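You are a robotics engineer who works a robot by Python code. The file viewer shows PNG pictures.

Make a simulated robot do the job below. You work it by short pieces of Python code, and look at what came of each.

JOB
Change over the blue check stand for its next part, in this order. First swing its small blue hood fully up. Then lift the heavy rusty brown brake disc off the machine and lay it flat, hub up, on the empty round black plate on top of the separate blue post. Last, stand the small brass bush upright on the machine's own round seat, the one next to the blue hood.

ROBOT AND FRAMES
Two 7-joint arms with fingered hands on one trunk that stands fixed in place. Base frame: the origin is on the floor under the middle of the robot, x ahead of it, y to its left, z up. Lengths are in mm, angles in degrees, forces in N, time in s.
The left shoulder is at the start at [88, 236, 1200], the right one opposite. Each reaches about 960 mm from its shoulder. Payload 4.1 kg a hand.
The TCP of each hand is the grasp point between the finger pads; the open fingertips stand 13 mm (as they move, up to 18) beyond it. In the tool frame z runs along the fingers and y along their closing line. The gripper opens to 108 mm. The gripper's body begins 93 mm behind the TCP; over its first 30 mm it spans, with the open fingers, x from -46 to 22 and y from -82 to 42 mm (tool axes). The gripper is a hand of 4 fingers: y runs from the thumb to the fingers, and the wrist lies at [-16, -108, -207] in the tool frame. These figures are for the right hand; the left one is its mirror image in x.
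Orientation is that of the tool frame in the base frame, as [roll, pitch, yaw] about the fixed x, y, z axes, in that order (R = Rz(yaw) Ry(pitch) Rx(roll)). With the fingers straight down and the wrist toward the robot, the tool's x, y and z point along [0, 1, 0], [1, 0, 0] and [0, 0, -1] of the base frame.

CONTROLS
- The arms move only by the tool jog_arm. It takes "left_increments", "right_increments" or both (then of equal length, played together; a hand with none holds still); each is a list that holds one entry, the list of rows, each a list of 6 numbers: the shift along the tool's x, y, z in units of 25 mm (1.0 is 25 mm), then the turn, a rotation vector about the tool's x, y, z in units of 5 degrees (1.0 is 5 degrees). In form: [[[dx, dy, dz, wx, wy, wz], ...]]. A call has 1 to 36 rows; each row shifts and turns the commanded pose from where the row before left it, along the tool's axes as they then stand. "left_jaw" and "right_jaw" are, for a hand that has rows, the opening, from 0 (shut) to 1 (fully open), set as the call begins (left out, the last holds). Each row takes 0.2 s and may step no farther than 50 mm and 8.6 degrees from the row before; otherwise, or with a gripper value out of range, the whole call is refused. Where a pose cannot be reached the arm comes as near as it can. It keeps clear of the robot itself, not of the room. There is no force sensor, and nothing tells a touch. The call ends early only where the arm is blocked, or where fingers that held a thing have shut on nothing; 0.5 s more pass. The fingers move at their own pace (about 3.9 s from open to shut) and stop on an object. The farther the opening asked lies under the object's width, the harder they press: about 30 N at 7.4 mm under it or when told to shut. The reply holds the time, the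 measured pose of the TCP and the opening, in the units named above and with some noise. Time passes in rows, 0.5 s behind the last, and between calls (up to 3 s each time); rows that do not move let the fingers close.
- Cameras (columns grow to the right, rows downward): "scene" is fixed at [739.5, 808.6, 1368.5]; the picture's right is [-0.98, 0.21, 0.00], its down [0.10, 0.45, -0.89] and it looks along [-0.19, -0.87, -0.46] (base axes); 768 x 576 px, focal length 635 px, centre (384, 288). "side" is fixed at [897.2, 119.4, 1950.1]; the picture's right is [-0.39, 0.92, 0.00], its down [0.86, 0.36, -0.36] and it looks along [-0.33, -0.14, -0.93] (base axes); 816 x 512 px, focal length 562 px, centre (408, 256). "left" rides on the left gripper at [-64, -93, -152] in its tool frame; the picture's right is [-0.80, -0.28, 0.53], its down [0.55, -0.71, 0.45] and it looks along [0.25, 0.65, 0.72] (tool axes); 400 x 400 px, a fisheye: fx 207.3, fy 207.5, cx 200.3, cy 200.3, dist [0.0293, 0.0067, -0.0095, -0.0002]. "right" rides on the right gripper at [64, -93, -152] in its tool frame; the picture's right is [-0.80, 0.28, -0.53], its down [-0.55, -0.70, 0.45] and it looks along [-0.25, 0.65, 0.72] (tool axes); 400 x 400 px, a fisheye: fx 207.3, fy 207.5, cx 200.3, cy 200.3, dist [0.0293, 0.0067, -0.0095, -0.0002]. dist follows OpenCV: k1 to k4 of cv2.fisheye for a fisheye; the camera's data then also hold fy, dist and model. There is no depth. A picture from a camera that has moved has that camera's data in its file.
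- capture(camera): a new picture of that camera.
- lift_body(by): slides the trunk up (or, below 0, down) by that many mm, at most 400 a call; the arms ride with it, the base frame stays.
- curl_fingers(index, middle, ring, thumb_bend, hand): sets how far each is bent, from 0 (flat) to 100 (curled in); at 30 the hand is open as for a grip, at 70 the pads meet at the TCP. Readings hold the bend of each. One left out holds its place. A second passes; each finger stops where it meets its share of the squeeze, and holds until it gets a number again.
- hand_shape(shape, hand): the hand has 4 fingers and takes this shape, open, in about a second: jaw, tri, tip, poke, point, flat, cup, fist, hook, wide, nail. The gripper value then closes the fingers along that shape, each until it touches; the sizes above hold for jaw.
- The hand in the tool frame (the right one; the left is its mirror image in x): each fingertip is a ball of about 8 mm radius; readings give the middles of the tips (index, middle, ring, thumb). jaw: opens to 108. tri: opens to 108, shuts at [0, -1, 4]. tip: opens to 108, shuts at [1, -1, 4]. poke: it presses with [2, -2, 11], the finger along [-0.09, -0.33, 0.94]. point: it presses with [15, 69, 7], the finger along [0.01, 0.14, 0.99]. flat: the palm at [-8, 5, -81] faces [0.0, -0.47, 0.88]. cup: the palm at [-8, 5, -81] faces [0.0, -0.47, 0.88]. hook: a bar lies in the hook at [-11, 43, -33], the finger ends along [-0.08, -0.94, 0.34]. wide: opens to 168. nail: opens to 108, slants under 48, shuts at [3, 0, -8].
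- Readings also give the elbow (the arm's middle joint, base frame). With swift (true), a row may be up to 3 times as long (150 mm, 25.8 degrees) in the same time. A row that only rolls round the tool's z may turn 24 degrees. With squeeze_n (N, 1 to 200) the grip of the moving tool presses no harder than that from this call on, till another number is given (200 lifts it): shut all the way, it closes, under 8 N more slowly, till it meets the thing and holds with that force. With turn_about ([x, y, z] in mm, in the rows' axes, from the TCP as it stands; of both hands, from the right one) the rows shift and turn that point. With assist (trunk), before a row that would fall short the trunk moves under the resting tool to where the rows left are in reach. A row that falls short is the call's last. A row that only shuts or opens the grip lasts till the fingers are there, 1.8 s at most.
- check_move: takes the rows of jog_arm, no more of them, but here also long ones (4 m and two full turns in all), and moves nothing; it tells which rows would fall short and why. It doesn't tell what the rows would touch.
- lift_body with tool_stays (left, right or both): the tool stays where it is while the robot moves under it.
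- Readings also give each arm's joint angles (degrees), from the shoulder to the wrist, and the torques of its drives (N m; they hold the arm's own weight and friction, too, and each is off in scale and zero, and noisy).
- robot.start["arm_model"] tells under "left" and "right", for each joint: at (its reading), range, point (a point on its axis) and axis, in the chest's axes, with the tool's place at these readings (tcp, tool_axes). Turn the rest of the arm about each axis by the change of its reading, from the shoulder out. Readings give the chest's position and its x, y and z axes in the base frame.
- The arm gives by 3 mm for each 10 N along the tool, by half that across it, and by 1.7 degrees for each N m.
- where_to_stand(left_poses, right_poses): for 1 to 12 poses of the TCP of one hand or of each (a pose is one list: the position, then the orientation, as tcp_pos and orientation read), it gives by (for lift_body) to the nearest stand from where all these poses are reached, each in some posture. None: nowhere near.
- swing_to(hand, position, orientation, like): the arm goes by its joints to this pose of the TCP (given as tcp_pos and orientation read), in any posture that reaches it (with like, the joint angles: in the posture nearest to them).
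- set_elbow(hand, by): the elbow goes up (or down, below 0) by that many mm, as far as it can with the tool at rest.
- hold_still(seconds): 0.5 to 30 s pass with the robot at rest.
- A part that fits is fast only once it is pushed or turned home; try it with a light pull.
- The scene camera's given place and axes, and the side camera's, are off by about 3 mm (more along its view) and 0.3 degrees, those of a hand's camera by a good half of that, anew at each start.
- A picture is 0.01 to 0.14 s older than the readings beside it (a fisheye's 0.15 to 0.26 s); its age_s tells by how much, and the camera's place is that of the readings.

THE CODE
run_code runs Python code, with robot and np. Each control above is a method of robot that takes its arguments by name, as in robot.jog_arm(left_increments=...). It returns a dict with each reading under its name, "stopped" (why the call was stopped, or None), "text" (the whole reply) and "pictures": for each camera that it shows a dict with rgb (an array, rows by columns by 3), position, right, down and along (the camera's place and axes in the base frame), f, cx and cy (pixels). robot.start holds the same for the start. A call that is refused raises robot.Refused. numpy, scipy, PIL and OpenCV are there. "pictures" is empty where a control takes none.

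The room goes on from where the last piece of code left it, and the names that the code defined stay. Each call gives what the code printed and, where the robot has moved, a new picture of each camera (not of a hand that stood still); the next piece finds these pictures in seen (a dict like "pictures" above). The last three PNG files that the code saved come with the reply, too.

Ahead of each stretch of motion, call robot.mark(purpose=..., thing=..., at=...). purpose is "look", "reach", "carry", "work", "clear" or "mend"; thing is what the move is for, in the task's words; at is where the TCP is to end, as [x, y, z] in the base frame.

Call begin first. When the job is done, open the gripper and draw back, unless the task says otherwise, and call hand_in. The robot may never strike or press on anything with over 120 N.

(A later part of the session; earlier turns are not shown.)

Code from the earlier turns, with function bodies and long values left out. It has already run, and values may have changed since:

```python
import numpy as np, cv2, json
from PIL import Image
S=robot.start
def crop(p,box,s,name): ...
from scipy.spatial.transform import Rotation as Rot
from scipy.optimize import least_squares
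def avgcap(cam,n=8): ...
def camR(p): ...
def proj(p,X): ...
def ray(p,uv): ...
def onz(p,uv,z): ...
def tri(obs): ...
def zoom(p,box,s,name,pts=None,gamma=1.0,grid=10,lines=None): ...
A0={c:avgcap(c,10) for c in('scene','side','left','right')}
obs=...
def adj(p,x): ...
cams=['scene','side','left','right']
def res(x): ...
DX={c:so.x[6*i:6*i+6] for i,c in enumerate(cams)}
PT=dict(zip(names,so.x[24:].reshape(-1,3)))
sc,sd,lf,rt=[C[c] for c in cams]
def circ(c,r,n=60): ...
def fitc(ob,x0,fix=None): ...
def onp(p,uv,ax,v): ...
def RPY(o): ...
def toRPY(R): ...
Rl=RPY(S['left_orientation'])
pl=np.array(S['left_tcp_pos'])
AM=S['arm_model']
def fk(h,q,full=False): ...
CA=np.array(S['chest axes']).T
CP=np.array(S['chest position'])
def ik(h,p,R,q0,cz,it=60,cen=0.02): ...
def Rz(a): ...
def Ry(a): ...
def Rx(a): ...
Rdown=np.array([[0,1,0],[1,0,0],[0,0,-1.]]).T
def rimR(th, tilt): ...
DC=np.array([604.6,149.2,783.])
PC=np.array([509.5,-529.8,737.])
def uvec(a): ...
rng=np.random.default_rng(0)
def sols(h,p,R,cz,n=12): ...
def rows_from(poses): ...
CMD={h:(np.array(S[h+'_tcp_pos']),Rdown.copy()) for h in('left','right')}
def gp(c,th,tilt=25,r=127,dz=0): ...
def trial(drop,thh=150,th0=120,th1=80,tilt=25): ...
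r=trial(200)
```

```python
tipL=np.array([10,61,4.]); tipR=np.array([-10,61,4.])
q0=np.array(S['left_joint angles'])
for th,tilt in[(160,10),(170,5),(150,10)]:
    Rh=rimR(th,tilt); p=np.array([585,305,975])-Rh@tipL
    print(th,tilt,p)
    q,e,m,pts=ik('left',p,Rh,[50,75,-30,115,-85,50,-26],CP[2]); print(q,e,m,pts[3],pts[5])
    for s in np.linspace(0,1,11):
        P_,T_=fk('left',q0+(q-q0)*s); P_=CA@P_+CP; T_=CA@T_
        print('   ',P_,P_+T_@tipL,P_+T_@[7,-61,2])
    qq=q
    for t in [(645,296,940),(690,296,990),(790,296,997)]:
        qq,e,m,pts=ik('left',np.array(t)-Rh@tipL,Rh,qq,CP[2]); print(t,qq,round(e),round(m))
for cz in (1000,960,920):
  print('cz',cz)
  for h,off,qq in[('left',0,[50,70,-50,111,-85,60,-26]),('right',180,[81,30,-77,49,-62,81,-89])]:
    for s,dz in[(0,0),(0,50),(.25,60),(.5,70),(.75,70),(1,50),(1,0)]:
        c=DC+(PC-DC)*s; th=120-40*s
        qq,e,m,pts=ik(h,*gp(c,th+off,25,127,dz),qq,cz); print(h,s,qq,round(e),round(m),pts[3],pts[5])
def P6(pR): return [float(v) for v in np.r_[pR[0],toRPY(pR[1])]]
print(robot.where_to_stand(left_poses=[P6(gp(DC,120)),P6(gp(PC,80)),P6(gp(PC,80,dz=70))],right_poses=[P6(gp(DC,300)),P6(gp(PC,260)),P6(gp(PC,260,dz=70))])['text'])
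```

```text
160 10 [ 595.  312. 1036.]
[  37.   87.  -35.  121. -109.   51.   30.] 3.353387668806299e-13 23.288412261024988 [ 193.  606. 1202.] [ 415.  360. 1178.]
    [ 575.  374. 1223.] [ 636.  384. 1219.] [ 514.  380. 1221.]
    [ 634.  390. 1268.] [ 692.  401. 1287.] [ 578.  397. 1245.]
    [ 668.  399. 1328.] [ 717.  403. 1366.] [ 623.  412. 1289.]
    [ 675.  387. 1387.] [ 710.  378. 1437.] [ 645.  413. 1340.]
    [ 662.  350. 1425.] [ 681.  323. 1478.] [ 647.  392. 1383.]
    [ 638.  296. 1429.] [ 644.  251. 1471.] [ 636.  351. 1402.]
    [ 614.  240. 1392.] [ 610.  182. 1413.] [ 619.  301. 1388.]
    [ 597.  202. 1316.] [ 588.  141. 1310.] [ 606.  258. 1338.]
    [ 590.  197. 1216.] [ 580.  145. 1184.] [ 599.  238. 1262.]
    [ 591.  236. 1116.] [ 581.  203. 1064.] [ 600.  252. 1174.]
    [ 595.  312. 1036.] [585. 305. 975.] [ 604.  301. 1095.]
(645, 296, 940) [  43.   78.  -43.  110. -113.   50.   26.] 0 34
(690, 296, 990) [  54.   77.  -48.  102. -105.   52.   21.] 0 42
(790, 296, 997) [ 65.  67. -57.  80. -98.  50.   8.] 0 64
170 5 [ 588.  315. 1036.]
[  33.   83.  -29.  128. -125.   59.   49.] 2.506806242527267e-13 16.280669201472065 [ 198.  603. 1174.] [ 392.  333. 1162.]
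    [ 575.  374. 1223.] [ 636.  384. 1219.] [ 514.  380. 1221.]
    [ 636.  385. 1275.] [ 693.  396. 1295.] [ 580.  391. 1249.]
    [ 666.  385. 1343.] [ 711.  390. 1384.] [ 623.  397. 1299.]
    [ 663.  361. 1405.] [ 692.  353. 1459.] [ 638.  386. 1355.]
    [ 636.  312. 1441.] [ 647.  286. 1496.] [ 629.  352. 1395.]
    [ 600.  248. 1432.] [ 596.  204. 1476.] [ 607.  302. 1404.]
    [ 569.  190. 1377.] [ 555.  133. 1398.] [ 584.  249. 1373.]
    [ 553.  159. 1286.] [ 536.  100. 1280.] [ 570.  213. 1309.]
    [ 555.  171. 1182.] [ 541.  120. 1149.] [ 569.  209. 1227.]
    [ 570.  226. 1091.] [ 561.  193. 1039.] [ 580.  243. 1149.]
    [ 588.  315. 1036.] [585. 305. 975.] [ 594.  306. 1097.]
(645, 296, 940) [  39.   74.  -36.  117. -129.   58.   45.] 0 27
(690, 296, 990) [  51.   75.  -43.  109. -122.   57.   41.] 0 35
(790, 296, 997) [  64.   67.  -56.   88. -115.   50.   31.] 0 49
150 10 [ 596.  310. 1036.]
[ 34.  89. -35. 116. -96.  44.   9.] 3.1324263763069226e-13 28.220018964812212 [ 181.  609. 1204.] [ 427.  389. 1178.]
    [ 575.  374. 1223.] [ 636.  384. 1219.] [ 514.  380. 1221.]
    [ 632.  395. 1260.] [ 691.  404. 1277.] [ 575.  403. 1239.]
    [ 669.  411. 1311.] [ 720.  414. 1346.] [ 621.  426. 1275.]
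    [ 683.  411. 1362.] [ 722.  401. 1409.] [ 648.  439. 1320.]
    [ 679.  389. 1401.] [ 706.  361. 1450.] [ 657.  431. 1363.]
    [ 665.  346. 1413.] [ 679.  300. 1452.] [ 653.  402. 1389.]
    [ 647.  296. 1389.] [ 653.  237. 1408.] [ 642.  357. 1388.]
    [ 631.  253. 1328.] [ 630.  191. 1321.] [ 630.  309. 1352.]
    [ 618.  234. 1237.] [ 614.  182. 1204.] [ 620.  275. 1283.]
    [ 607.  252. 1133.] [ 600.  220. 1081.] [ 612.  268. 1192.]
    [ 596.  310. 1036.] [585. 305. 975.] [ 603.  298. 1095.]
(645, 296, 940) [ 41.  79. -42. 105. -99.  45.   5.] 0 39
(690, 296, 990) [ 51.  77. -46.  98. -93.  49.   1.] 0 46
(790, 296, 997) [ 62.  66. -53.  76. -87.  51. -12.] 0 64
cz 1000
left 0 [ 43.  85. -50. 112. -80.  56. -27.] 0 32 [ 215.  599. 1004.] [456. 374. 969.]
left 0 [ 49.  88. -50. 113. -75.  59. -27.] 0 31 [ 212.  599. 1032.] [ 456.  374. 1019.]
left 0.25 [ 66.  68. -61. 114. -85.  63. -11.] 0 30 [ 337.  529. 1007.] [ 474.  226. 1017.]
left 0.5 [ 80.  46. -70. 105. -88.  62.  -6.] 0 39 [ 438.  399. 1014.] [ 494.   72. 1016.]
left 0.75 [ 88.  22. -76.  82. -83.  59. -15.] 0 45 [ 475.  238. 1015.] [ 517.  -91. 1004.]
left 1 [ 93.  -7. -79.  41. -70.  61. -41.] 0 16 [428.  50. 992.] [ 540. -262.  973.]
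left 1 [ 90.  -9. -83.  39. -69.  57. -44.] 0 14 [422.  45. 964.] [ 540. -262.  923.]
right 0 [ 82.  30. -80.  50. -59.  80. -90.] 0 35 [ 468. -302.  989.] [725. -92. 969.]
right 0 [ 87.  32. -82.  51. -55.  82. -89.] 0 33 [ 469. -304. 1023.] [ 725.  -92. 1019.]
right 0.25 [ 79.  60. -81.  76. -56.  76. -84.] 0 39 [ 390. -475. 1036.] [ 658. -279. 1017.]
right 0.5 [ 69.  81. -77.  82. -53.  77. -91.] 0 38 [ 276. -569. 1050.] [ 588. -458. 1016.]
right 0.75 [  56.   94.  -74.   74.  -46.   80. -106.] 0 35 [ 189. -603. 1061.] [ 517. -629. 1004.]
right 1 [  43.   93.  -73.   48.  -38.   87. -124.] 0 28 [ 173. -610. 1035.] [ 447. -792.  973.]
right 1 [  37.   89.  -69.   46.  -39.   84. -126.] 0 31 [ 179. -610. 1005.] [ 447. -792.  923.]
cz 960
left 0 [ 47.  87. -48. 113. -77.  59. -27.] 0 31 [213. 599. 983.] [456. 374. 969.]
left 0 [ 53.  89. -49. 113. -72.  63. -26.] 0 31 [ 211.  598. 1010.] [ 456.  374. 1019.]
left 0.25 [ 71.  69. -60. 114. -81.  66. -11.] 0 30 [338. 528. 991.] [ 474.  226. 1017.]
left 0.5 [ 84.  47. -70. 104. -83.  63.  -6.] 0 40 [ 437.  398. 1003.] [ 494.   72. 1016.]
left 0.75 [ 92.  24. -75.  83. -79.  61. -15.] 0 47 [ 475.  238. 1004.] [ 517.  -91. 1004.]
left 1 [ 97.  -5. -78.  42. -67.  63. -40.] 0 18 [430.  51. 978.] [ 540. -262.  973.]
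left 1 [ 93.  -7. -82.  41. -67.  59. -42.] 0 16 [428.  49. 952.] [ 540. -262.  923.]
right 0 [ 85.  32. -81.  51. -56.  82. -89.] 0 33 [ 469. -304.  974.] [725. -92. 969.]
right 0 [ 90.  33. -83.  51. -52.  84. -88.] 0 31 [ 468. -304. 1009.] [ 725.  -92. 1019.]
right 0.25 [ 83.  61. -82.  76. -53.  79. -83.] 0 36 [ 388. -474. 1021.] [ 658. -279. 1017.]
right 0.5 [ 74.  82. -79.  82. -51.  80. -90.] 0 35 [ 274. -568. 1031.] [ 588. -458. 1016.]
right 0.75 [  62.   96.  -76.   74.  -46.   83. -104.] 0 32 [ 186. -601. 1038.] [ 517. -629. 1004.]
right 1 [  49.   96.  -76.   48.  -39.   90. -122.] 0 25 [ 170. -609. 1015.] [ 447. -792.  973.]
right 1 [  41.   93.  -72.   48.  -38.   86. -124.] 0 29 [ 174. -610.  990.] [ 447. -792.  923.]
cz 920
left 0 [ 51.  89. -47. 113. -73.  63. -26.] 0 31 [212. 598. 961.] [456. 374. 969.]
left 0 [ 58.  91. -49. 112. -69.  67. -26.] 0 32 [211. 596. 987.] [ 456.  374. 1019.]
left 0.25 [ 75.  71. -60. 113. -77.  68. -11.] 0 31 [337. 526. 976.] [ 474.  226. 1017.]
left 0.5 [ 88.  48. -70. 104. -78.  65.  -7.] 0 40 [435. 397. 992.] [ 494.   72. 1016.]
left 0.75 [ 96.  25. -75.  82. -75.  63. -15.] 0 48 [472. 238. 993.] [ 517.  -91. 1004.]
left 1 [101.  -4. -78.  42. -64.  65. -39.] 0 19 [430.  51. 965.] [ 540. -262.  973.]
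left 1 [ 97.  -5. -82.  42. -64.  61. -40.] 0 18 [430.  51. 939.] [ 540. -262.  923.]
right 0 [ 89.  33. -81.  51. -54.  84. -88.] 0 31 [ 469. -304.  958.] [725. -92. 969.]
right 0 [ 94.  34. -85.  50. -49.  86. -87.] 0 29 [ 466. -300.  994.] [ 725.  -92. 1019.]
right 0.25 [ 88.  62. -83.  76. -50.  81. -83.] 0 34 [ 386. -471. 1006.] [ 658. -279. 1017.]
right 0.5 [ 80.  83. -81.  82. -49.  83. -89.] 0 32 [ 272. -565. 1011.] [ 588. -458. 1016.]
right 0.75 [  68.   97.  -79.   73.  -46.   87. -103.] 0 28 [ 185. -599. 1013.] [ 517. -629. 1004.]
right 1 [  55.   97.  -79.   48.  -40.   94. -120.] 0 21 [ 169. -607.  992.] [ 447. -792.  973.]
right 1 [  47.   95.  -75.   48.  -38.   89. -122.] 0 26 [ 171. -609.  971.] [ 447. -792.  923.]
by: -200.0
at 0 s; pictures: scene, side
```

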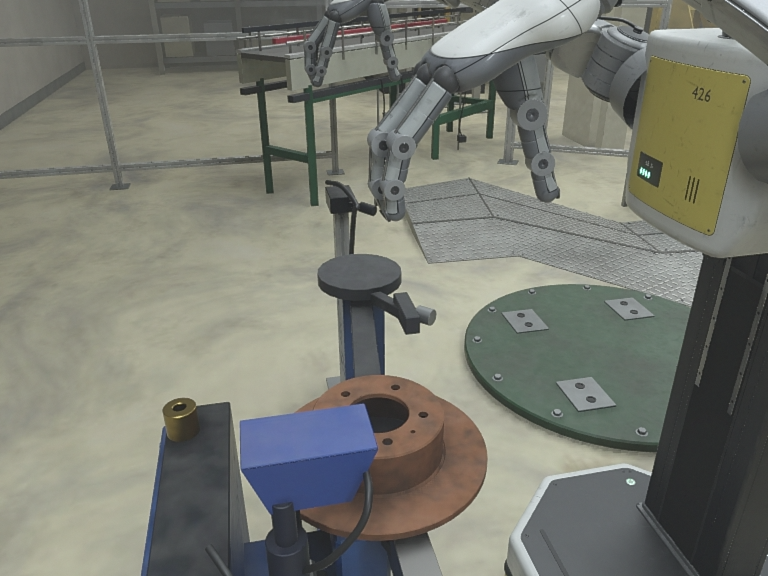

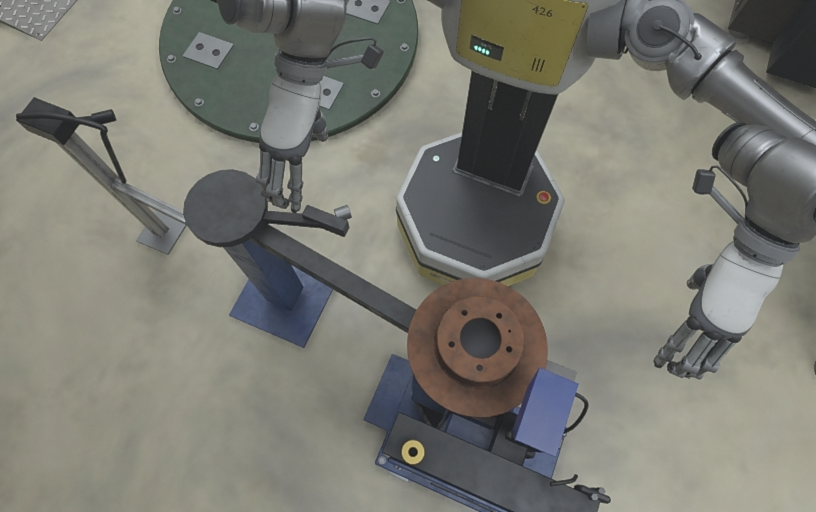

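```python
def swingpath(q0,q,h='left',cz=None):
    out=[]
    for s in np.linspace(0,1,21):
        P_,T_=fk(h,q0+(q-q0)*s); out.append((CA@P_+CP,CA@T_))
    return out
for th,tilt in[(160,10),(160,0),(150,0),(150,-10),(140,0),(140,10)]:
    Rh=rimR(th,tilt); p=np.array([585,315,955])-Rh@tipL
    for seed in ([40,85,-30,115,-100,50,10],[60,95,-55,115,-100,30,10],[80,100,-75,115,-100,20,10],[20,70,-10,115,-100,60,10]):
        q,e,m,pts=ik('left',p,Rh,seed,CP[2],cen=0)
        W=swingpath(q0,q); X=np.array([w[0] for w in W]); a,b=X[0],X[-1]
        t=np.clip((X-a)@(b-a)/((b-a)@(b-a)),0,1); dev=np.linalg.norm(X-a-t[:,None]*(b-a),axis=1).max()
        print(th,tilt,q,round(e),round(m),pts[3],'len',round(np.linalg.norm(np.diff(X,axis=0),axis=1).sum()),'dev',round(dev))
```

```text
160 10 [  32.   86.  -33.  120. -110.   49.   28.] 0 24 [ 185.  608. 1188.] len 794 dev 217
160 10 [  53.   93.  -60.  120. -110.   39.   34.] 0 24 [ 195.  602. 1250.] len 789 dev 220
160 10 [  71.   94.  -81.  121. -112.   34.   38.] 0 23 [ 203.  594. 1282.] len 794 dev 226
160 10 [  20.   74.  -12.  119. -113.   63.   20.] 0 25 [ 180.  598. 1102.] len 820 dev 226
160 0 [  22.   88.  -28.  124. -122.   37.   36.] 0 20 [ 156.  615. 1187.] len 773 dev 202
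160 0 [  46.   95.  -56.  126. -129.   30.   50.] 0 18 [ 174.  607. 1249.] len 803 dev 212
160 0 [  64.   96.  -77.  127. -135.   28.   58.] 0 17 [ 185.  600. 1277.] len 829 dev 224
160 0 [   9.   72.   -5.  123. -119.   51.   20.] 0 21 [ 139.  600. 1080.] len 774 dev 204
150 0 [ 19.  90. -30. 117. -99.  27.   5.] 0 27 [ 145.  617. 1192.] len 670 dev 185
150 0 [ 46.  97. -63. 118. -99.  16.  11.] 0 26 [ 163.  609. 1254.] len 663 dev 185
150 0 [  66.   98.  -86.  118. -102.   12.   16.] 0 26 [ 174.  602. 1281.] len 671 dev 189
150 0 [   6.   71.   -4.  116. -104.   47.   -2.] 0 28 [ 128.  600. 1073.] len 708 dev 195
150 -10 [  12.   91.  -29.  117. -104.   11.    7.] 0 27 [ 126.  620. 1189.] len 632 dev 178
150 -10 [  31.   97.  -49.  120. -125.    7.   34.] 0 24 [ 146.  614. 1237.] len 714 dev 191
150 -10 [  44.   98.  -62.  123. -146.    9.   58.] 0 18 [ 156.  610. 1259.] len 796 dev 207
150 -10 [  -2.   68.   -1.  116. -102.   35.  -11.] 0 28 [  91.  593. 1044.] len 636 dev 175
140 0 [ 14.  87. -27. 110. -74.  28. -29.] 0 34 [ 138.  617. 1169.] len 594 dev 179
140 0 [ 34.  96. -57. 113. -55.  15. -44.] 0 31 [ 153.  614. 1232.] len 517 dev 163
140 0 [ 46.  98. -73. 115. -43.  10. -55.] 0 29 [ 159.  610. 1252.] len 473 dev 155
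140 0 [  7.  69.  -4. 109. -89.  49. -24.] 0 35 [ 130.  595. 1061.] len 672 dev 196
140 10 [ 27.  86. -32. 109. -82.  42. -17.] 0 35 [ 171.  611. 1181.] len 680 dev 199
140 10 [ 49.  94. -64. 111. -72.  30. -22.] 0 33 [ 181.  606. 1247.] len 629 dev 187
140 10 [ 67.  96. -87. 111. -66.  24. -26.] 0 33 [ 188.  600. 1276.] len 598 dev 183
140 10 [ 17.  72. -10. 109. -93.  60. -16.] 0 35 [ 169.  597. 1089.] len 742 dev 216
at 0 s; pictures: none, as the robot has not moved
```

```python
np.set_printoptions(precision=1,suppress=True,linewidth=150)
Rh=rimR(150,2); p=np.array([585,305,955])-Rh@tipL
q,e,m,pts=ik('left',p,Rh,[40,85,-32,115,-100,50,10],CP[2],cen=0); print(q,e,p)
robot.mark(purpose='reach',thing='small blue hood',at=[float(v) for v in p])
try:
    r=robot.swing_to(hand='left',position=[float(v) for v in p],orientation=[float(v) for v in toRPY(Rh)],like=[float(v) for v in q])
    CMD['left']=(p,Rh); print(r['text']); print(toRPY(Rh))
except robot.Refused as ex: print('refused',ex)
```

```text
[  23.2   88.9  -31.5  117.4 -101.3   30.9    9.2] 5.013417547603155e-13 [ 588.4  314.6 1016.1]
time_s: 4.0
left_tcp_pos: [589.0, 315.4, 1014.6]
left_orientation: [-92.0, 0.1, -119.9]
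left_gripper_width: 107.4
left_shape: jaw
left_bend: [30.0, 30.0, 30.0, 30.0]
left_fingertips: [[-9.2, 61.2, 3.9], [10.1, 62.0, 4.3], [29.5, 61.9, 0.6], [7.6, -61.1, 2.1]]
left_joint angles: [22.0, 88.8, -29.9, 117.9, -102.0, 31.4, 9.7]
left_joint torques: [6.58, 11.06, 8.42, 0.06, 1.12, -1.03, 0.05]
left_elbow: [152.2, 613.8, 1185.3]
right_tcp_pos: [566.4, -184.4, 1220.1]
right_orientation: [-180.0, 0.1, 90.1]
right_gripper_width: 108.2
right_shape: jaw
right_bend: [30.0, 30.0, 30.0, 30.0]
right_fingertips: [[8.8, 60.8, 3.8], [-10.4, 61.6, 4.6], [-27.9, 62.0, 0.4], [-6.8, -60.2, 2.0]]
right_joint angles: [100.8, 72.5, -64.3, 107.2, -94.8, 86.6, -121.7]
right_joint torques: [17.9, 2.7, 9.74, -3.05, 0.46, -0.72, 0.09]
right_elbow: [327.3, -499.6, 1358.5]
trunk travel left (down, up): [-698.0, 242.0]
chest position: [3.6, 0.5, 1191.8]
chest axes: [[1.0, 0.0, -0.0033], [0.0, 1.0, -0.0006], [0.0033, 0.0006, 1.0]]
[ -92.    0. -120.]
at 4 s; pictures: scene, left, side
```

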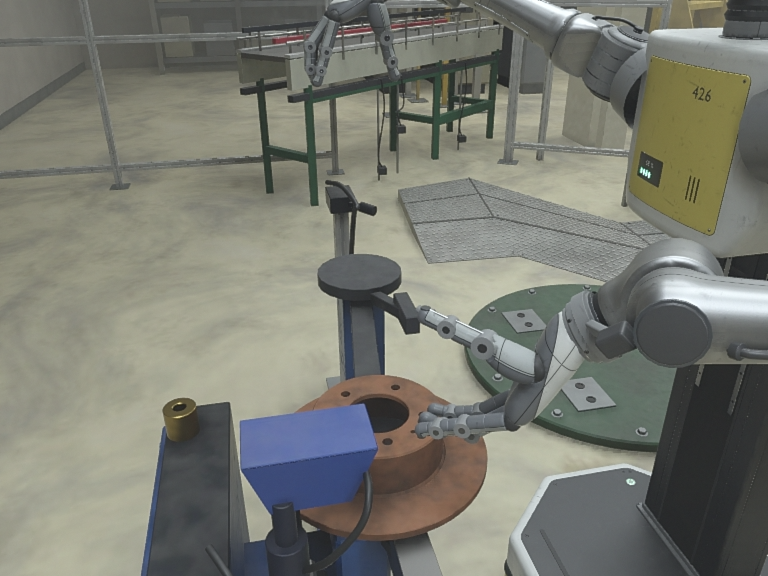

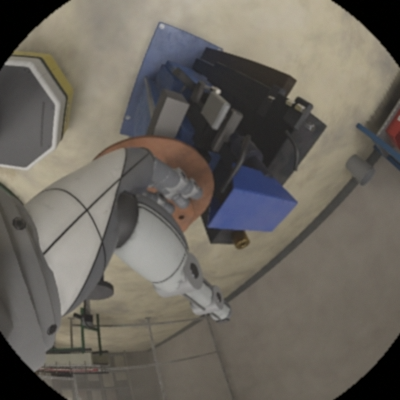

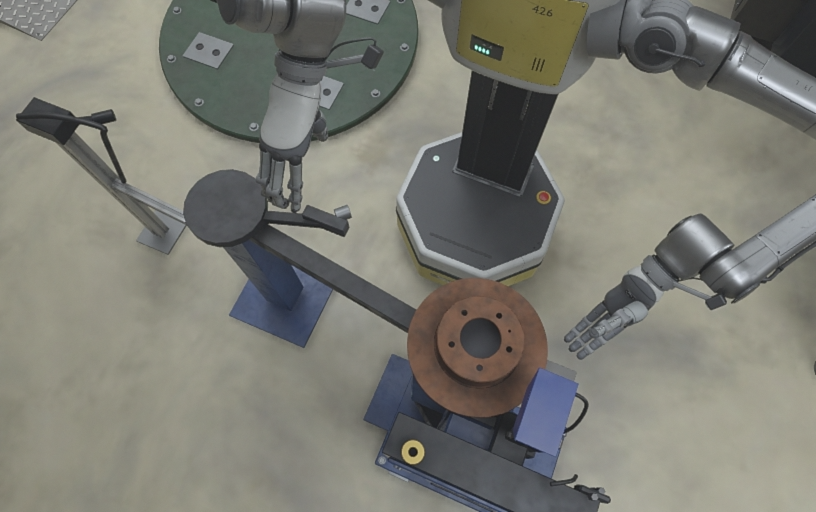

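```python
A1={c:avgcap(c,10) for c in('scene','side','left')}
def tipsW(r,h): return np.array(r[h+'_tcp_pos'])+np.array(r[h+'_fingertips'])@RPY(r[h+'_orientation']).T
TW=tipsW(r,'left'); print(TW)
zoom(A1['left'],(140,60,320,260),6,'a.png',gamma=0.5)
Image.open('a.png').rotate(180).save('a.png')
zoom(adj(A1['scene'],DX['scene']),(360,280,560,480),5,'b.png',pts=TW)
zoom(adj(A1['side'],DX['side']),(520,270,670,400),6,'c.png',pts=TW)
def trial(drop,th0=120,th1=80,tilt=25):
    up=np.array([0,0,drop]); Rh=rimR(160,10)
    L=[(np.array([640,300,940])-Rh@tipL,Rh),(np.array([690,305,990])-Rh@tipL,Rh),(np.array([795,305,997])-Rh@tipL,Rh)]
    L2=[gp(DC,th0,tilt,170),gp(DC,th0,tilt)]; R2=[gp(DC,th0+180,tilt,170),gp(DC,th0+180,tilt)]
    for s,dz in[(0,50),(.25,60),(.5,70),(.75,70),(1,50),(1,0)]:
        c=DC+(PC-DC)*s; th=th0+(th1-th0)*s
        L2.append(gp(c,th,tilt,127,dz)); R2.append(gp(c,th+180,tilt,127,dz))
    L2.append(gp(PC,th1,tilt,170)); R2.append(gp(PC,th1+180,tilt,170))
    L=[CMD['left']]+L+[(p+up,R) for p,R in L2]; Rr=[CMD['right']]*4+[(p+up,R) for p,R in R2]
    return robot.check_move(left_increments=[rows_from(L)],right_increments=[rows_from(Rr)])
for d in (200,240): print(trial(d)['text'])
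print(trial(220,th1=65)['text'])
```

```text
[[ 595.2  322.6  953.3]
 [ 585.9  305.7  952.5]
 [ 573.   290.7  952.7]
 [ 588.8  306.6 1075.6]]
every row is in reach
left fingertips at the last pose, as now bent (base frame): [[552.0, -342.0, 880.0], [533.0, -338.0, 879.0], [516.0, -332.0, 881.0], [528.0, -388.0, 992.0]]
right fingertips at the last pose, as now bent (base frame): [[484.0, -722.0, 881.0], [465.0, -719.0, 881.0], [447.0, -719.0, 882.0], [477.0, -670.0, 993.0]]
every row is in reach
left fingertips at the last pose, as now bent (base frame): [[552.0, -342.0, 920.0], [533.0, -338.0, 919.0], [516.0, -332.0, 921.0], [528.0, -388.0, 1032.0]]
right fingertips at the last pose, as now bent (base frame): [[484.0, -722.0, 921.0], [465.0, -719.0, 921.0], [447.0, -719.0, 922.0], [477.0, -670.0, 1033.0]]
left hand would fall short: row 10, 11, 12 (row 10: the arm would meet the robot's body; short by 36.0 mm and 3.0 degrees; no clear posture reaches the last pose from here; it does with the tool turned by [-3.0, -6.0, 14.0] degrees about the base axes; with assist the robot looks for a place from which the rows are in reach)
left fingertips at the last pose, as now bent (base frame): [[599.0, -359.0, 900.0], [582.0, -351.0, 899.0], [567.0, -340.0, 901.0], [563.0, -398.0, 1011.0]]
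right fingertips at the last pose, as now bent (base frame): [[435.0, -709.0, 901.0], [418.0, -701.0, 900.0], [400.0, -697.0, 902.0], [442.0, -657.0, 1013.0]]
at 4 s; pictures: scene, side, a.png, b.png, c.png
```

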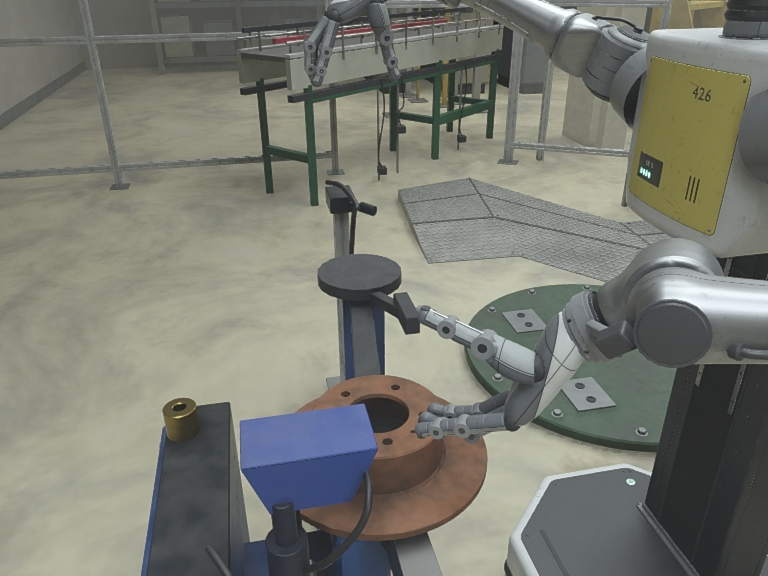

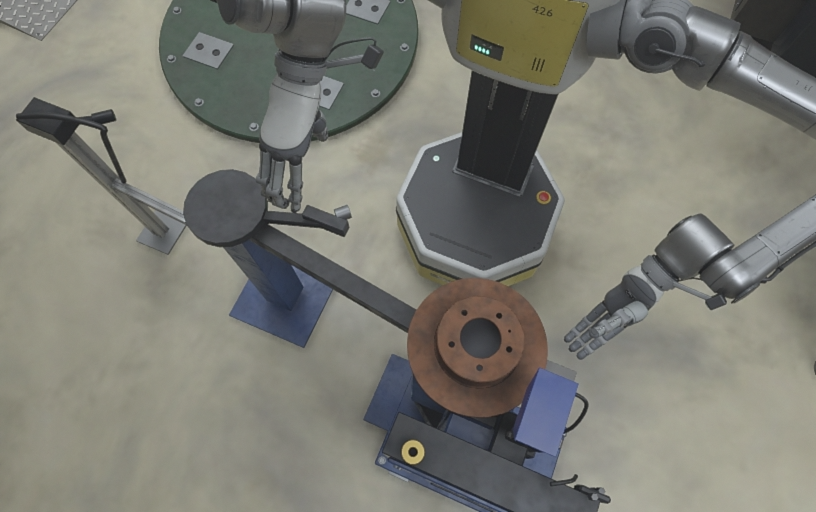

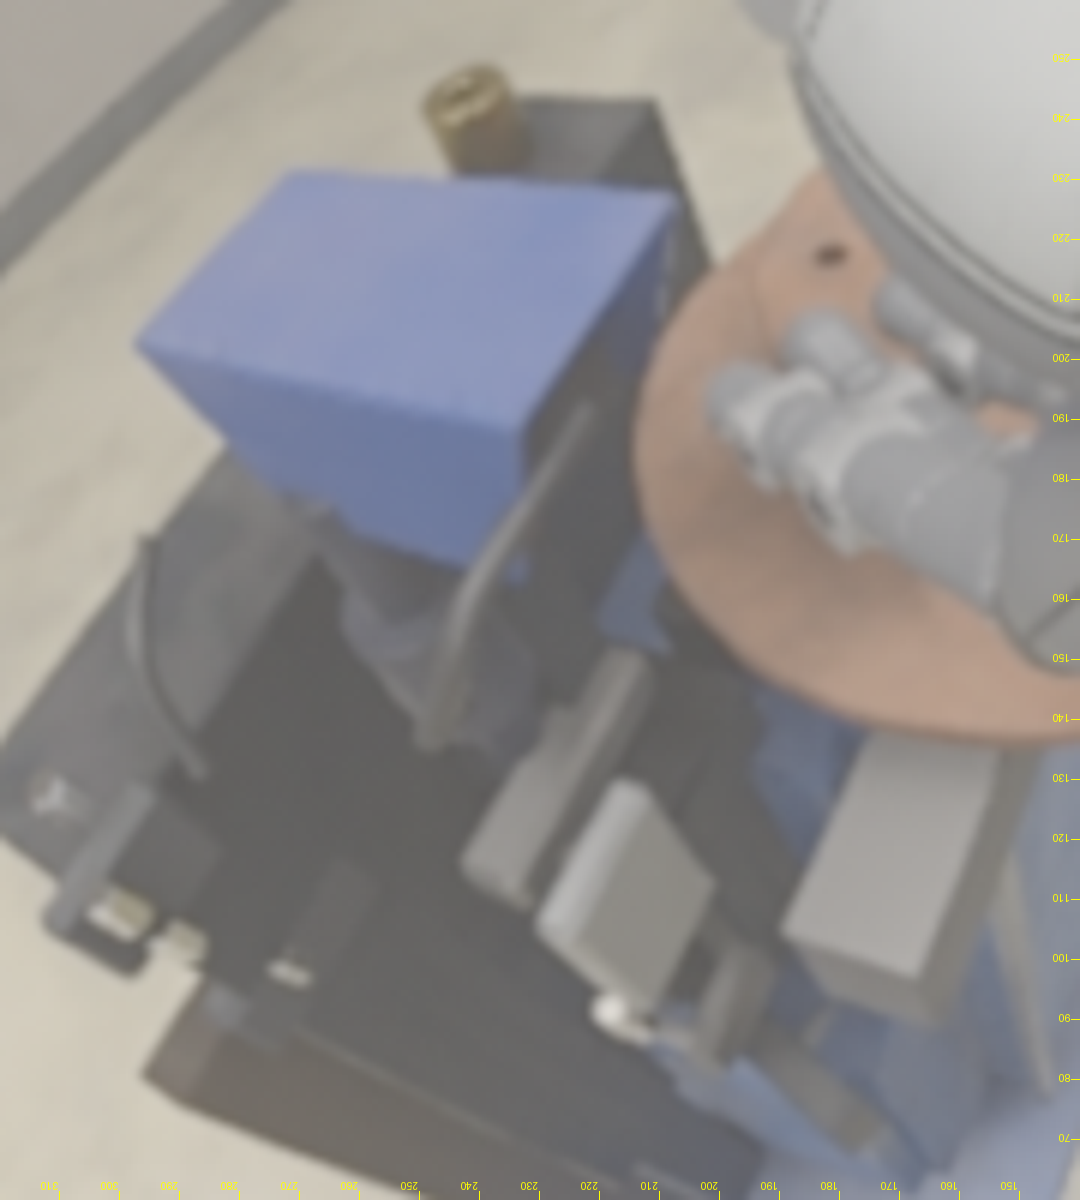

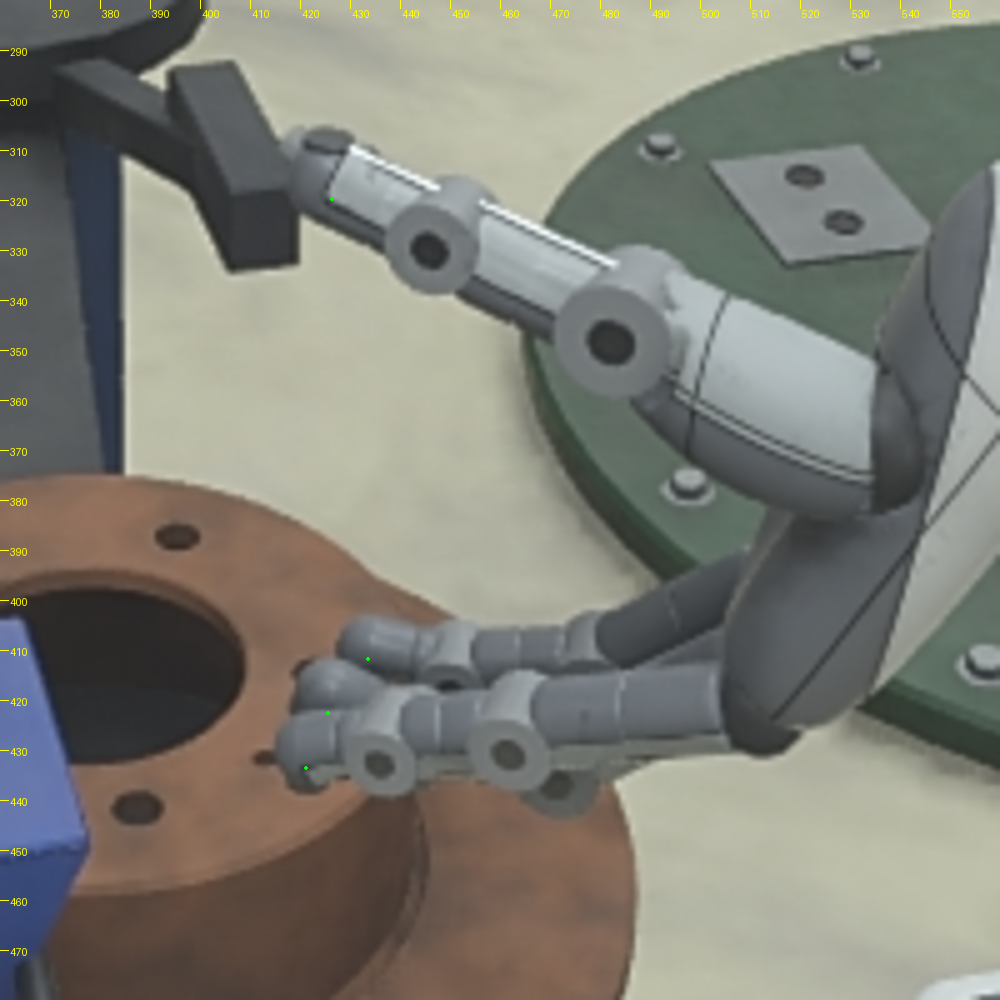

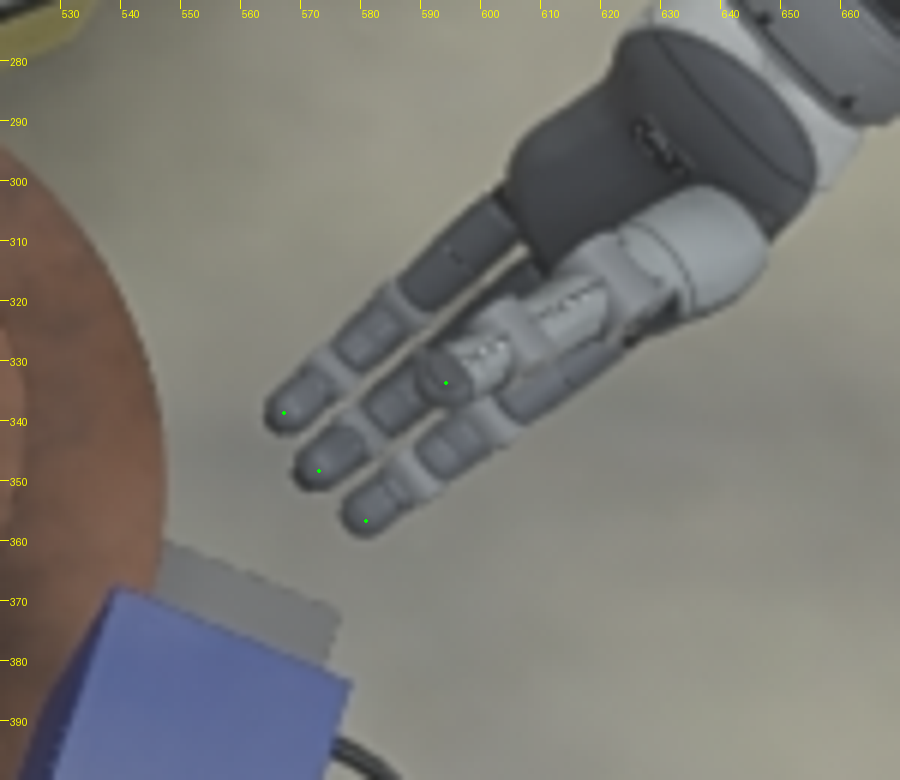

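```python
r1=r
zoom(adj(A0['scene'],DX['scene']),(295,30,415,100),9,'a.png',pts=tipsW(S,'right'))
zoom(adj(A0['side'],DX['side']),(645,330,725,390),12,'b.png',pts=tipsW(S,'left'))
zoom(A1['left'],(150,85,310,260),6,'c.png',gamma=0.6,pts=np.r_[[PT[n] for n in('hXy','hxy','hxY','hXY','bush','bk1','h5')],TW])
print(A1['left']['position'],np.array(r['left_tcp_pos'])+RPY(r['left_orientation'])@[-64,-93,-152])
print(A0['left']['position'],np.array(S['left_tcp_pos'])+RPY(S['left_orientation'])@[-64,-93,-152])
```

```text
[ 492.2  444.1 1112.7] [ 491.9  444.8 1113. ]
[ 485.2  308.2 1371. ] [ 487.6  310.5 1370.9]
at 4 s; pictures: a.png, b.png, c.png
```

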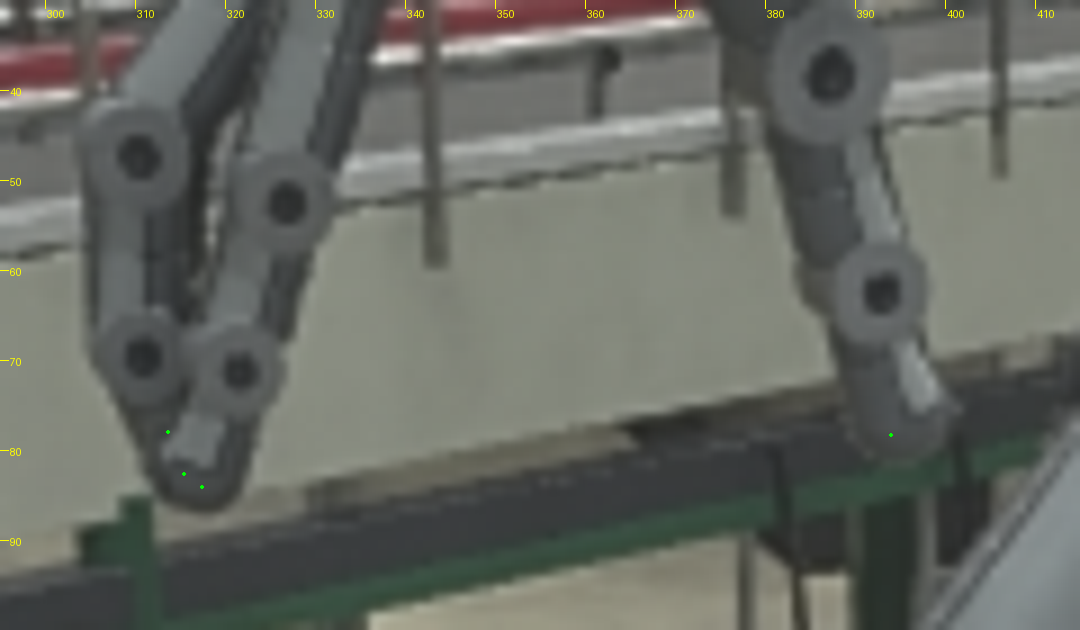

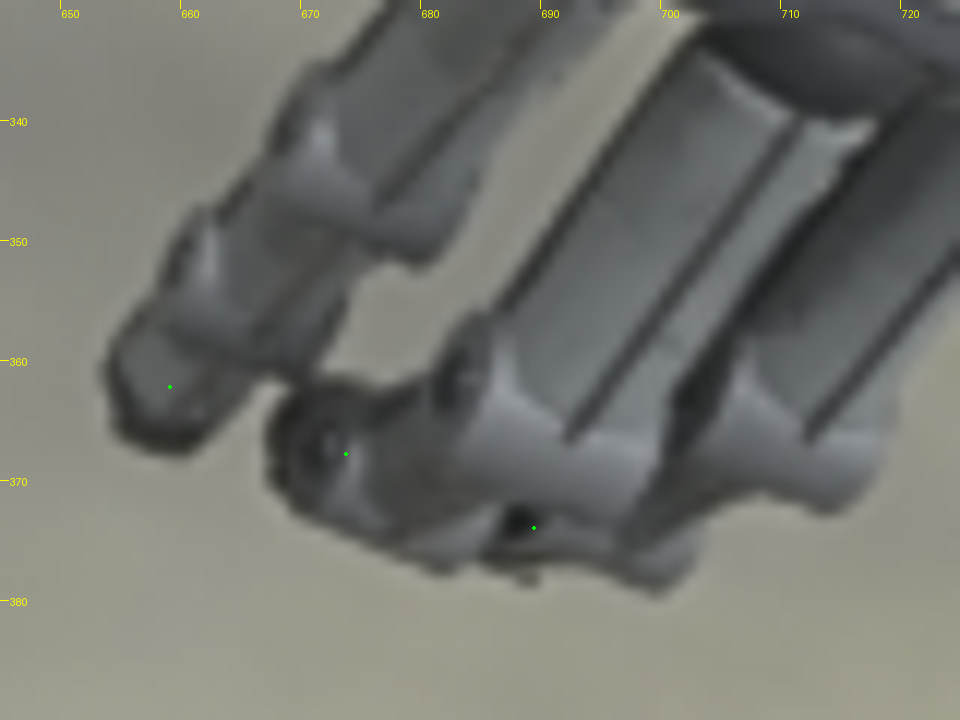

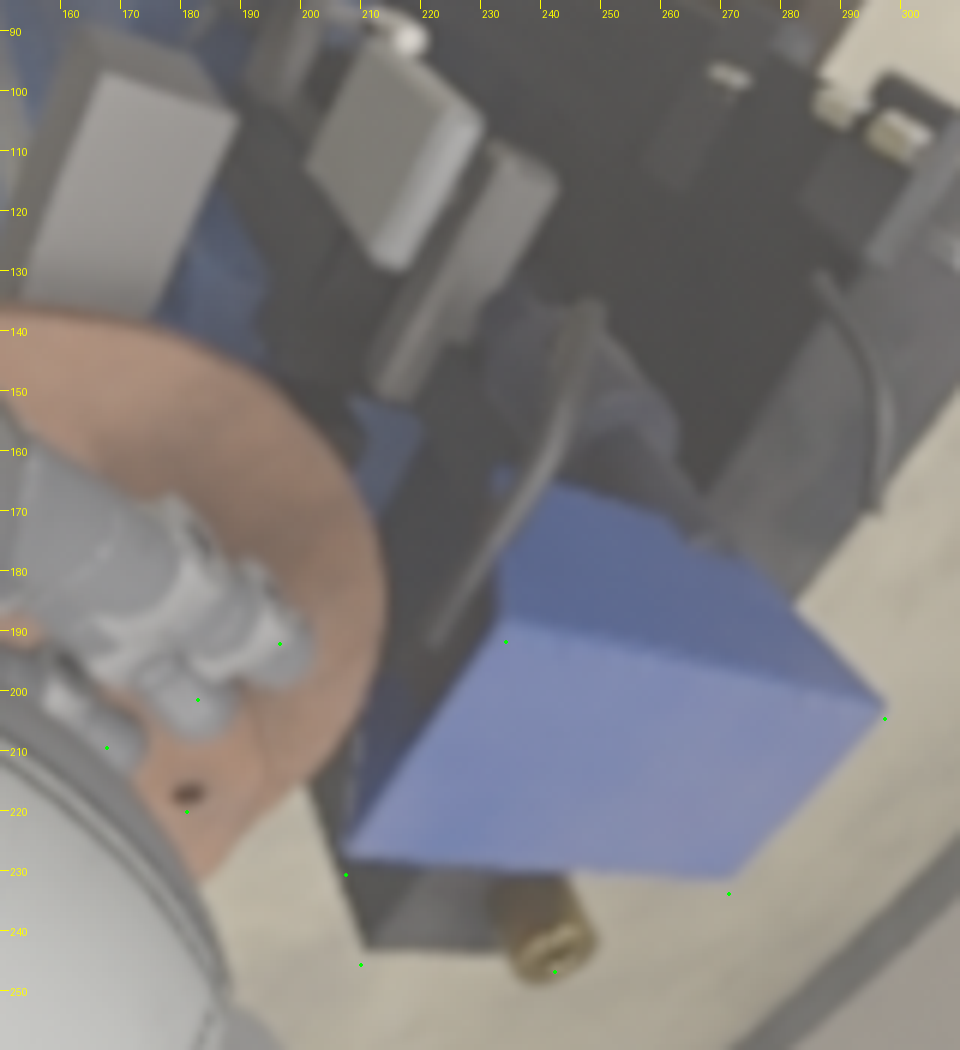

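```python
V={'scene':A0['scene'],'side':A0['side'],'left':A0['left'],'right':A0['right'],'left1':A1['left']}
for n,uv in dict(hXy=(271.8,231.5),hxy=(206.8,227.6),hxY=(233,188),hXY=(297.6,202.6),bush=(242.7,243.8),bk1=(210.6,243.2),h5=(181.3,217.2)).items(): obs[n]['left1']=uv
obs['g1']=dict(left=(294.5,288),side=(577,372),left1=(167.3,96.8))
obs['g2']=dict(left=(287,274),left1=(190,104.7))
T0l=tipsW(S,'left')+[-1.2,-1.2,0]; T0r=tipsW(S,'right'); T1=TW+[-.3,-.4,.7]
known=[('scene',T1[0],(421,429)),('scene',T1[1],(425.5,418)),('scene',T1[2],(433.5,409)),('scene',T1[3],(425,314.5)),
 ('side',T1[0],(581,355.3)),('side',T1[1],(573.2,347.5)),('side',T1[2],(568,338.2)),('side',T1[3],(594,332.8)),
 ('scene',T0l[2],(396,212)),('scene',T0l[3],(546,191)),('side',T0l[0],(659.3,362)),('scene',T0r[0],(317.5,82.3)),('scene',T0r[3],(394.5,76.3))]
def adjc(p,x):  # error in the camera's own axes
    q=dict(p); R0=camR(p); R=Rot.from_rotvec(np.radians(x[3:6])).as_matrix()@R0
    q['position']=np.array(p['position'])+R0.T@x[:3]; q['right'],q['down'],q['along']=R; return q
def base(v): return v.rstrip('0123456789')
def BA():
    global MX,PT,CV
    names=list(obs); hv=[v for v in V if base(v) in('left','right')]
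    X0=np.array([tri([(V[c],uv) for c,uv in obs[n].items()])[0] for n in names]); o=24+6*len(hv)
    def cv(x):
        Cv={v:adjc(V[v],x[6*cams.index(base(v)):][:6]) for v in V}
        for j,v in enumerate(hv): Cv[v]=adj(Cv[v],x[24+6*j:][:6])
        return Cv
    def res(x):
        Cv=cv(x); X=x[o:].reshape(-1,3); r=[]
        for v in V:
            idx=[i for i,n in enumerate(names) if v in obs[n]]
            r+=list(((proj(Cv[v],X[idx])-np.array([obs[names[i]][v] for i in idx]))/0.4).ravel())
        for v,Xk,uv in known: r+=list((proj(Cv[v],Xk)[0]-uv)/(1.5 if v=='scene' else 1.0))
        for i,c in enumerate(cams):
            s=1 if i<2 else .6
            r+=list(x[6*i:6*i+3]/(np.array([3,3,5])*s))+list(x[6*i+3:6*i+6]/(.3*s))
        for j in range(len(hv)): r+=list(x[24+6*j:][:3]/1.0)+list(x[27+6*j:][:3]/0.1)
        return np.array(r)
    so=least_squares(res,np.r_[np.zeros(o),X0.ravel()],loss='soft_l1')
    MX={c:so.x[6*i:6*i+6] for i,c in enumerate(cams)}; CV=cv(so.x); PT=dict(zip(names,so.x[o:].reshape(-1,3)))
    print(np.round(so.x[:o].reshape(-1,6),2),so.cost)
    for n in names: print(n,PT[n],max(np.abs(proj(CV[c],PT[n])[0]-uv).max() for c,uv in obs[n].items()).round(1))
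    print([np.round(proj(CV[v],Xk)[0]-uv,1).tolist() for v,Xk,uv in known])
BA()
sc,sd,lf,rt=[CV[c] for c in cams]; l1=CV['left1']
print(np.mean([PT['h%d'%i] for i in range(1,6)],0))
print('rim',fitc([(sd,(407.2,345)),(sd,(547.7,351)),(sd,(477,277.6)),(sd,(481,417.2)),(sc,(487.5,460)),(sc,(378,534.6)),(sc,(460,409)),(sc,(300,409)),(lf,(353,186.5)),(lf,(352,290)),(lf,(300.5,238)),(rt,(71.5,208)),(rt,(21,260))],[604.7,149.2,790,145]))
print('plate',fitc([(sd,(183.6,212)),(sd,(230,169)),(sd,(222,243)),(sd,(265.3,205)),(sc,(317.8,272)),(sc,(401.2,272)),(sc,(360,253.8)),(sc,(360,289.7)),(rt,(198,317.6)),(rt,(222.3,344)),(rt,(195,373)),(rt,(171.7,346))],[510,-530,730,95]))
print('rim bottom',onp(sc,(378,541),1,291.5),onp(sc,(378,534.6),1,291.5))
print('cable end',[onp(l1,(222,192),1,y) for y in(290,296,305)])
print('head',[onp(l1,uv,1,y) for uv,y in[((233,172),320),((218,200),272),((213,185),272),((231,163),320)]])
```

```text
[[ 3.8 -2.9 -1.8 -0.2  0.1 -0.2]
 [-1.2  0.2 -1.4 -0.1  0.1  0.1]
 [ 1.   0.   1.9  0.2  0.3  0.1]
 [-0.9  2.2  1.   0.  -0.   0.1]
 [ 0.4  0.  -0.7  0.  -0.  -0. ]
 [-0.3 -0.1 -0.4 -0.   0.   0. ]
 [-0.1  0.3  0.3 -0.1  0.   0. ]] 27.90683391915087
h1 [640.2 100.6 845.1] 0.1
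h2 [569.6 100.4 844.9] 0.1
h3 [547.7 167.7 845.4] 0.0
hs [569.3 197.6 845.2] 0.1
h4 [604.8 209.  845.1] 0.1
h5 [662.2 168.2 845.1] 0.2
bush [857.3 109.1 864.2] 0.9
bk1 [799.   56.  823.6] 0.9
bk2 [879.4  55.5 823. ] 0.2
hXy [774.3 261.3 947.6] 0.6
hxy [641.9 260.2 948.2] 0.2
hxY [641.5 332.6 947.5] 0.4
hXY [773.9 333.1 946.9] 1.1
a1 [ 443.9 -336.   760. ] 0.4
a2 [ 472.2 -334.6  761.8] 0.3
fb [ 658.5 -682.7    3.3] 0.2
fp [  542.2 -1153.9    -3.8] 0.0
cb [  512.4 -1019.5   743.4] 0.1
g1 [572.3 363.  761.9] 1.2
g2 [617.2 362.  758.6] 0.1
[[0.0, 0.1], [-0.1, 0.1], [-0.1, -1.5], [1.1, 0.7], [0.2, 0.8], [0.2, 0.2], [-0.4, -0.3], [0.6, 0.3], [-0.3, 0.5], [0.3, 1.0], [-0.6, -1.2], [0.1, -0.7], [-0.4, -0.5]]
[604.9 149.2 845.1]
rim (array([604.5, 149.4, 783.1, 147.4]), array([ 0. , -0.2,  0.4,  0.3, -0.1, -0.3,  0.2, -0.7,  0.1, -0.3,  0.6,  0.4,  0.2]))
plate (array([ 510.2, -534. ,  724.6,   99.3]), array([-0.2,  0.3,  0.3, -0.2, -0.4,  0. , -0.1, -0.1,  0.2,  0.4, -0.3,  0.1]))
rim bottom [634.4 291.5 770.4] [634.3 291.5 780.9]
cable end [array([668.5, 290. , 901.2]), array([661.7, 296. , 909.5]), array([651.4, 305. , 921.8])]
head [array([677.5, 320. , 886.5]), array([672. , 272. , 899.5]), array([676.2, 272. , 861.6]), array([686.4, 320. , 858.7])]
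at 4 s; pictures: none, as the robot has not moved
```

```python
from scipy.spatial.transform import Slerp
from scipy.interpolate import PchipInterpolator
def path(wps,ns,off=np.zeros(3)):
    """wps: [(point,R)], point is of the tool-fixed offset; ns rows per leg; smooth, rests at the ends"""
    t=np.r_[0,np.cumsum(ns)].astype(float); Pn=np.array([w[0] for w in wps],float)
    tt=np.r_[-1,t,t[-1]+1]; f=PchipInterpolator(tt,np.r_[Pn[:1],Pn,Pn[-1:]])
    ang=np.r_[0,np.cumsum([max(1e-6,Rot.from_matrix(a[1].T@b[1]).magnitude()) for a,b in zip(wps[:-1],wps[1:])])]
    g=PchipInterpolator(tt,np.r_[0,ang,ang[-1]]); sl=Slerp(ang,Rot.from_matrix([w[1] for w in wps]))
    out=[]
    for k in range(int(t[-1])+1):
        R=sl(np.clip(g(k),0,ang[-1])).as_matrix(); out.append((f(k)-R@off,R))
    return out
def cur(h,off=np.zeros(3)): return (CMD[h][0]+CMD[h][1]@off,CMD[h][1])
LOG=[]
def show(r,hs):
    print('t',r['time_s'],'stopped',r['stopped'],'chest',r['chest position'])
    for h in hs:
        print(h,r[h+'_tcp_pos'],'dpos',np.array(r[h+'_tcp_pos'])-CMD[h][0],'drot',np.degrees(Rot.from_matrix(RPY(r[h+'_orientation'])@CMD[h][1].T).as_rotvec()),'w',r[h+'_gripper_width'],r[h+'_bend'])
        print('  q',r[h+'_joint angles'],'tq',r[h+'_joint torques']); print('  tips',r[h+'_fingertips'],'world',tipsW(r,h).round(1).tolist())
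def go(left=None,right=None,dry=False,**kw):
    a={}
    for h,L in(('left',left),('right',right)):
        if L is not None:
            rows=rows_from(L); a[h+'_increments']=[rows]; M=np.array(rows)
            if dry: print(h,len(rows),'max step',np.linalg.norm(M[:,:3],axis=1).max()*25,np.linalg.norm(M[:,3:],axis=1).max()*5)
    c=robot.check_move(**a)
    if dry or 'every row is in reach' not in c['text']: print(c['text']); return None
    r=robot.jog_arm(**a,**kw); hs=[]
    for h,L in(('left',left),('right',right)):
        if L is not None: CMD[h]=L[-1]; hs.append(h)
    LOG.append(r); show(r,hs); return r
def fl(p): return [round(float(v),1) for v in p]
idx=np.array([-9.2,61.2,3.9])
R1=rimR(160,4)
La=path([cur('left',idx),((628,308,936),R1),((651,303,934),R1)],[4,4],idx)
robot.mark(purpose='reach',thing='small blue hood',at=fl(La[-1][0]))
r=go(left=La)
if r and not r['stopped']:
    Lb=path([cur('left',idx),((664,303,959),rimR(160,6))],[5],idx)
    robot.mark(purpose='work',thing='small blue hood',at=fl(Lb[-1][0]))
    r=go(left=Lb)
def look(c,n=6): return adjc(avgcap(c,n),MX[c])
s2=look('scene'); zoom(s2,(200,350,440,576),5,'a.png',gamma=0.6)
l2=look('left'); zoom(l2,(140,60,320,260),5,'b.png',gamma=0.5)
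```

```text
t 6.5 stopped None chest [3.9, 0.3, 1191.8]
left [647.5, 293.5, 994.4] dpos [-0.7 -0.7 -0.9] drot [-0.1  0.1 -0. ] w 107.4 [30.0, 30.0, 30.0, 30.0]
  q [32.3, 74.4, -31.2, 114.6, -121.0, 49.5, 28.3] tq [8.92, 9.79, 8.41, 0.94, 0.8, -0.91, 0.05]
  tips [[-9.2, 61.2, 3.9], [10.1, 62.0, 4.3], [29.5, 61.9, 0.6], [7.6, -61.1, 2.1]] world [[650.2, 302.2, 933.1], [643.9, 284.0, 932.3], [633.8, 267.0, 932.7], [651.0, 284.2, 1055.2]]
t 8.0 stopped None chest [3.8, 1.4, 1191.2]
left [661.7, 293.1, 1018.7] dpos [-1.5 -0.4 -1.6] drot [-0.1  0.6  0.1] w 105.9 [30.0, 30.0, 30.0, 30.0]
  q [37.3, 73.9, -31.6, 112.0, -116.1, 54.4, 25.9] tq [10.69, 9.84, 9.88, -0.48, 0.17, -1.77, -0.06]
  tips [[-9.2, 61.2, 3.9], [10.1, 62.0, 4.3], [27.9, 62.5, -0.5], [7.6, -61.1, 2.1]] world [[661.9, 302.5, 957.4], [655.6, 284.2, 956.7], [645.0, 269.1, 956.8], [667.7, 283.2, 1079.2]]
at 8 s; pictures: scene, left, side, a.png, b.png
```

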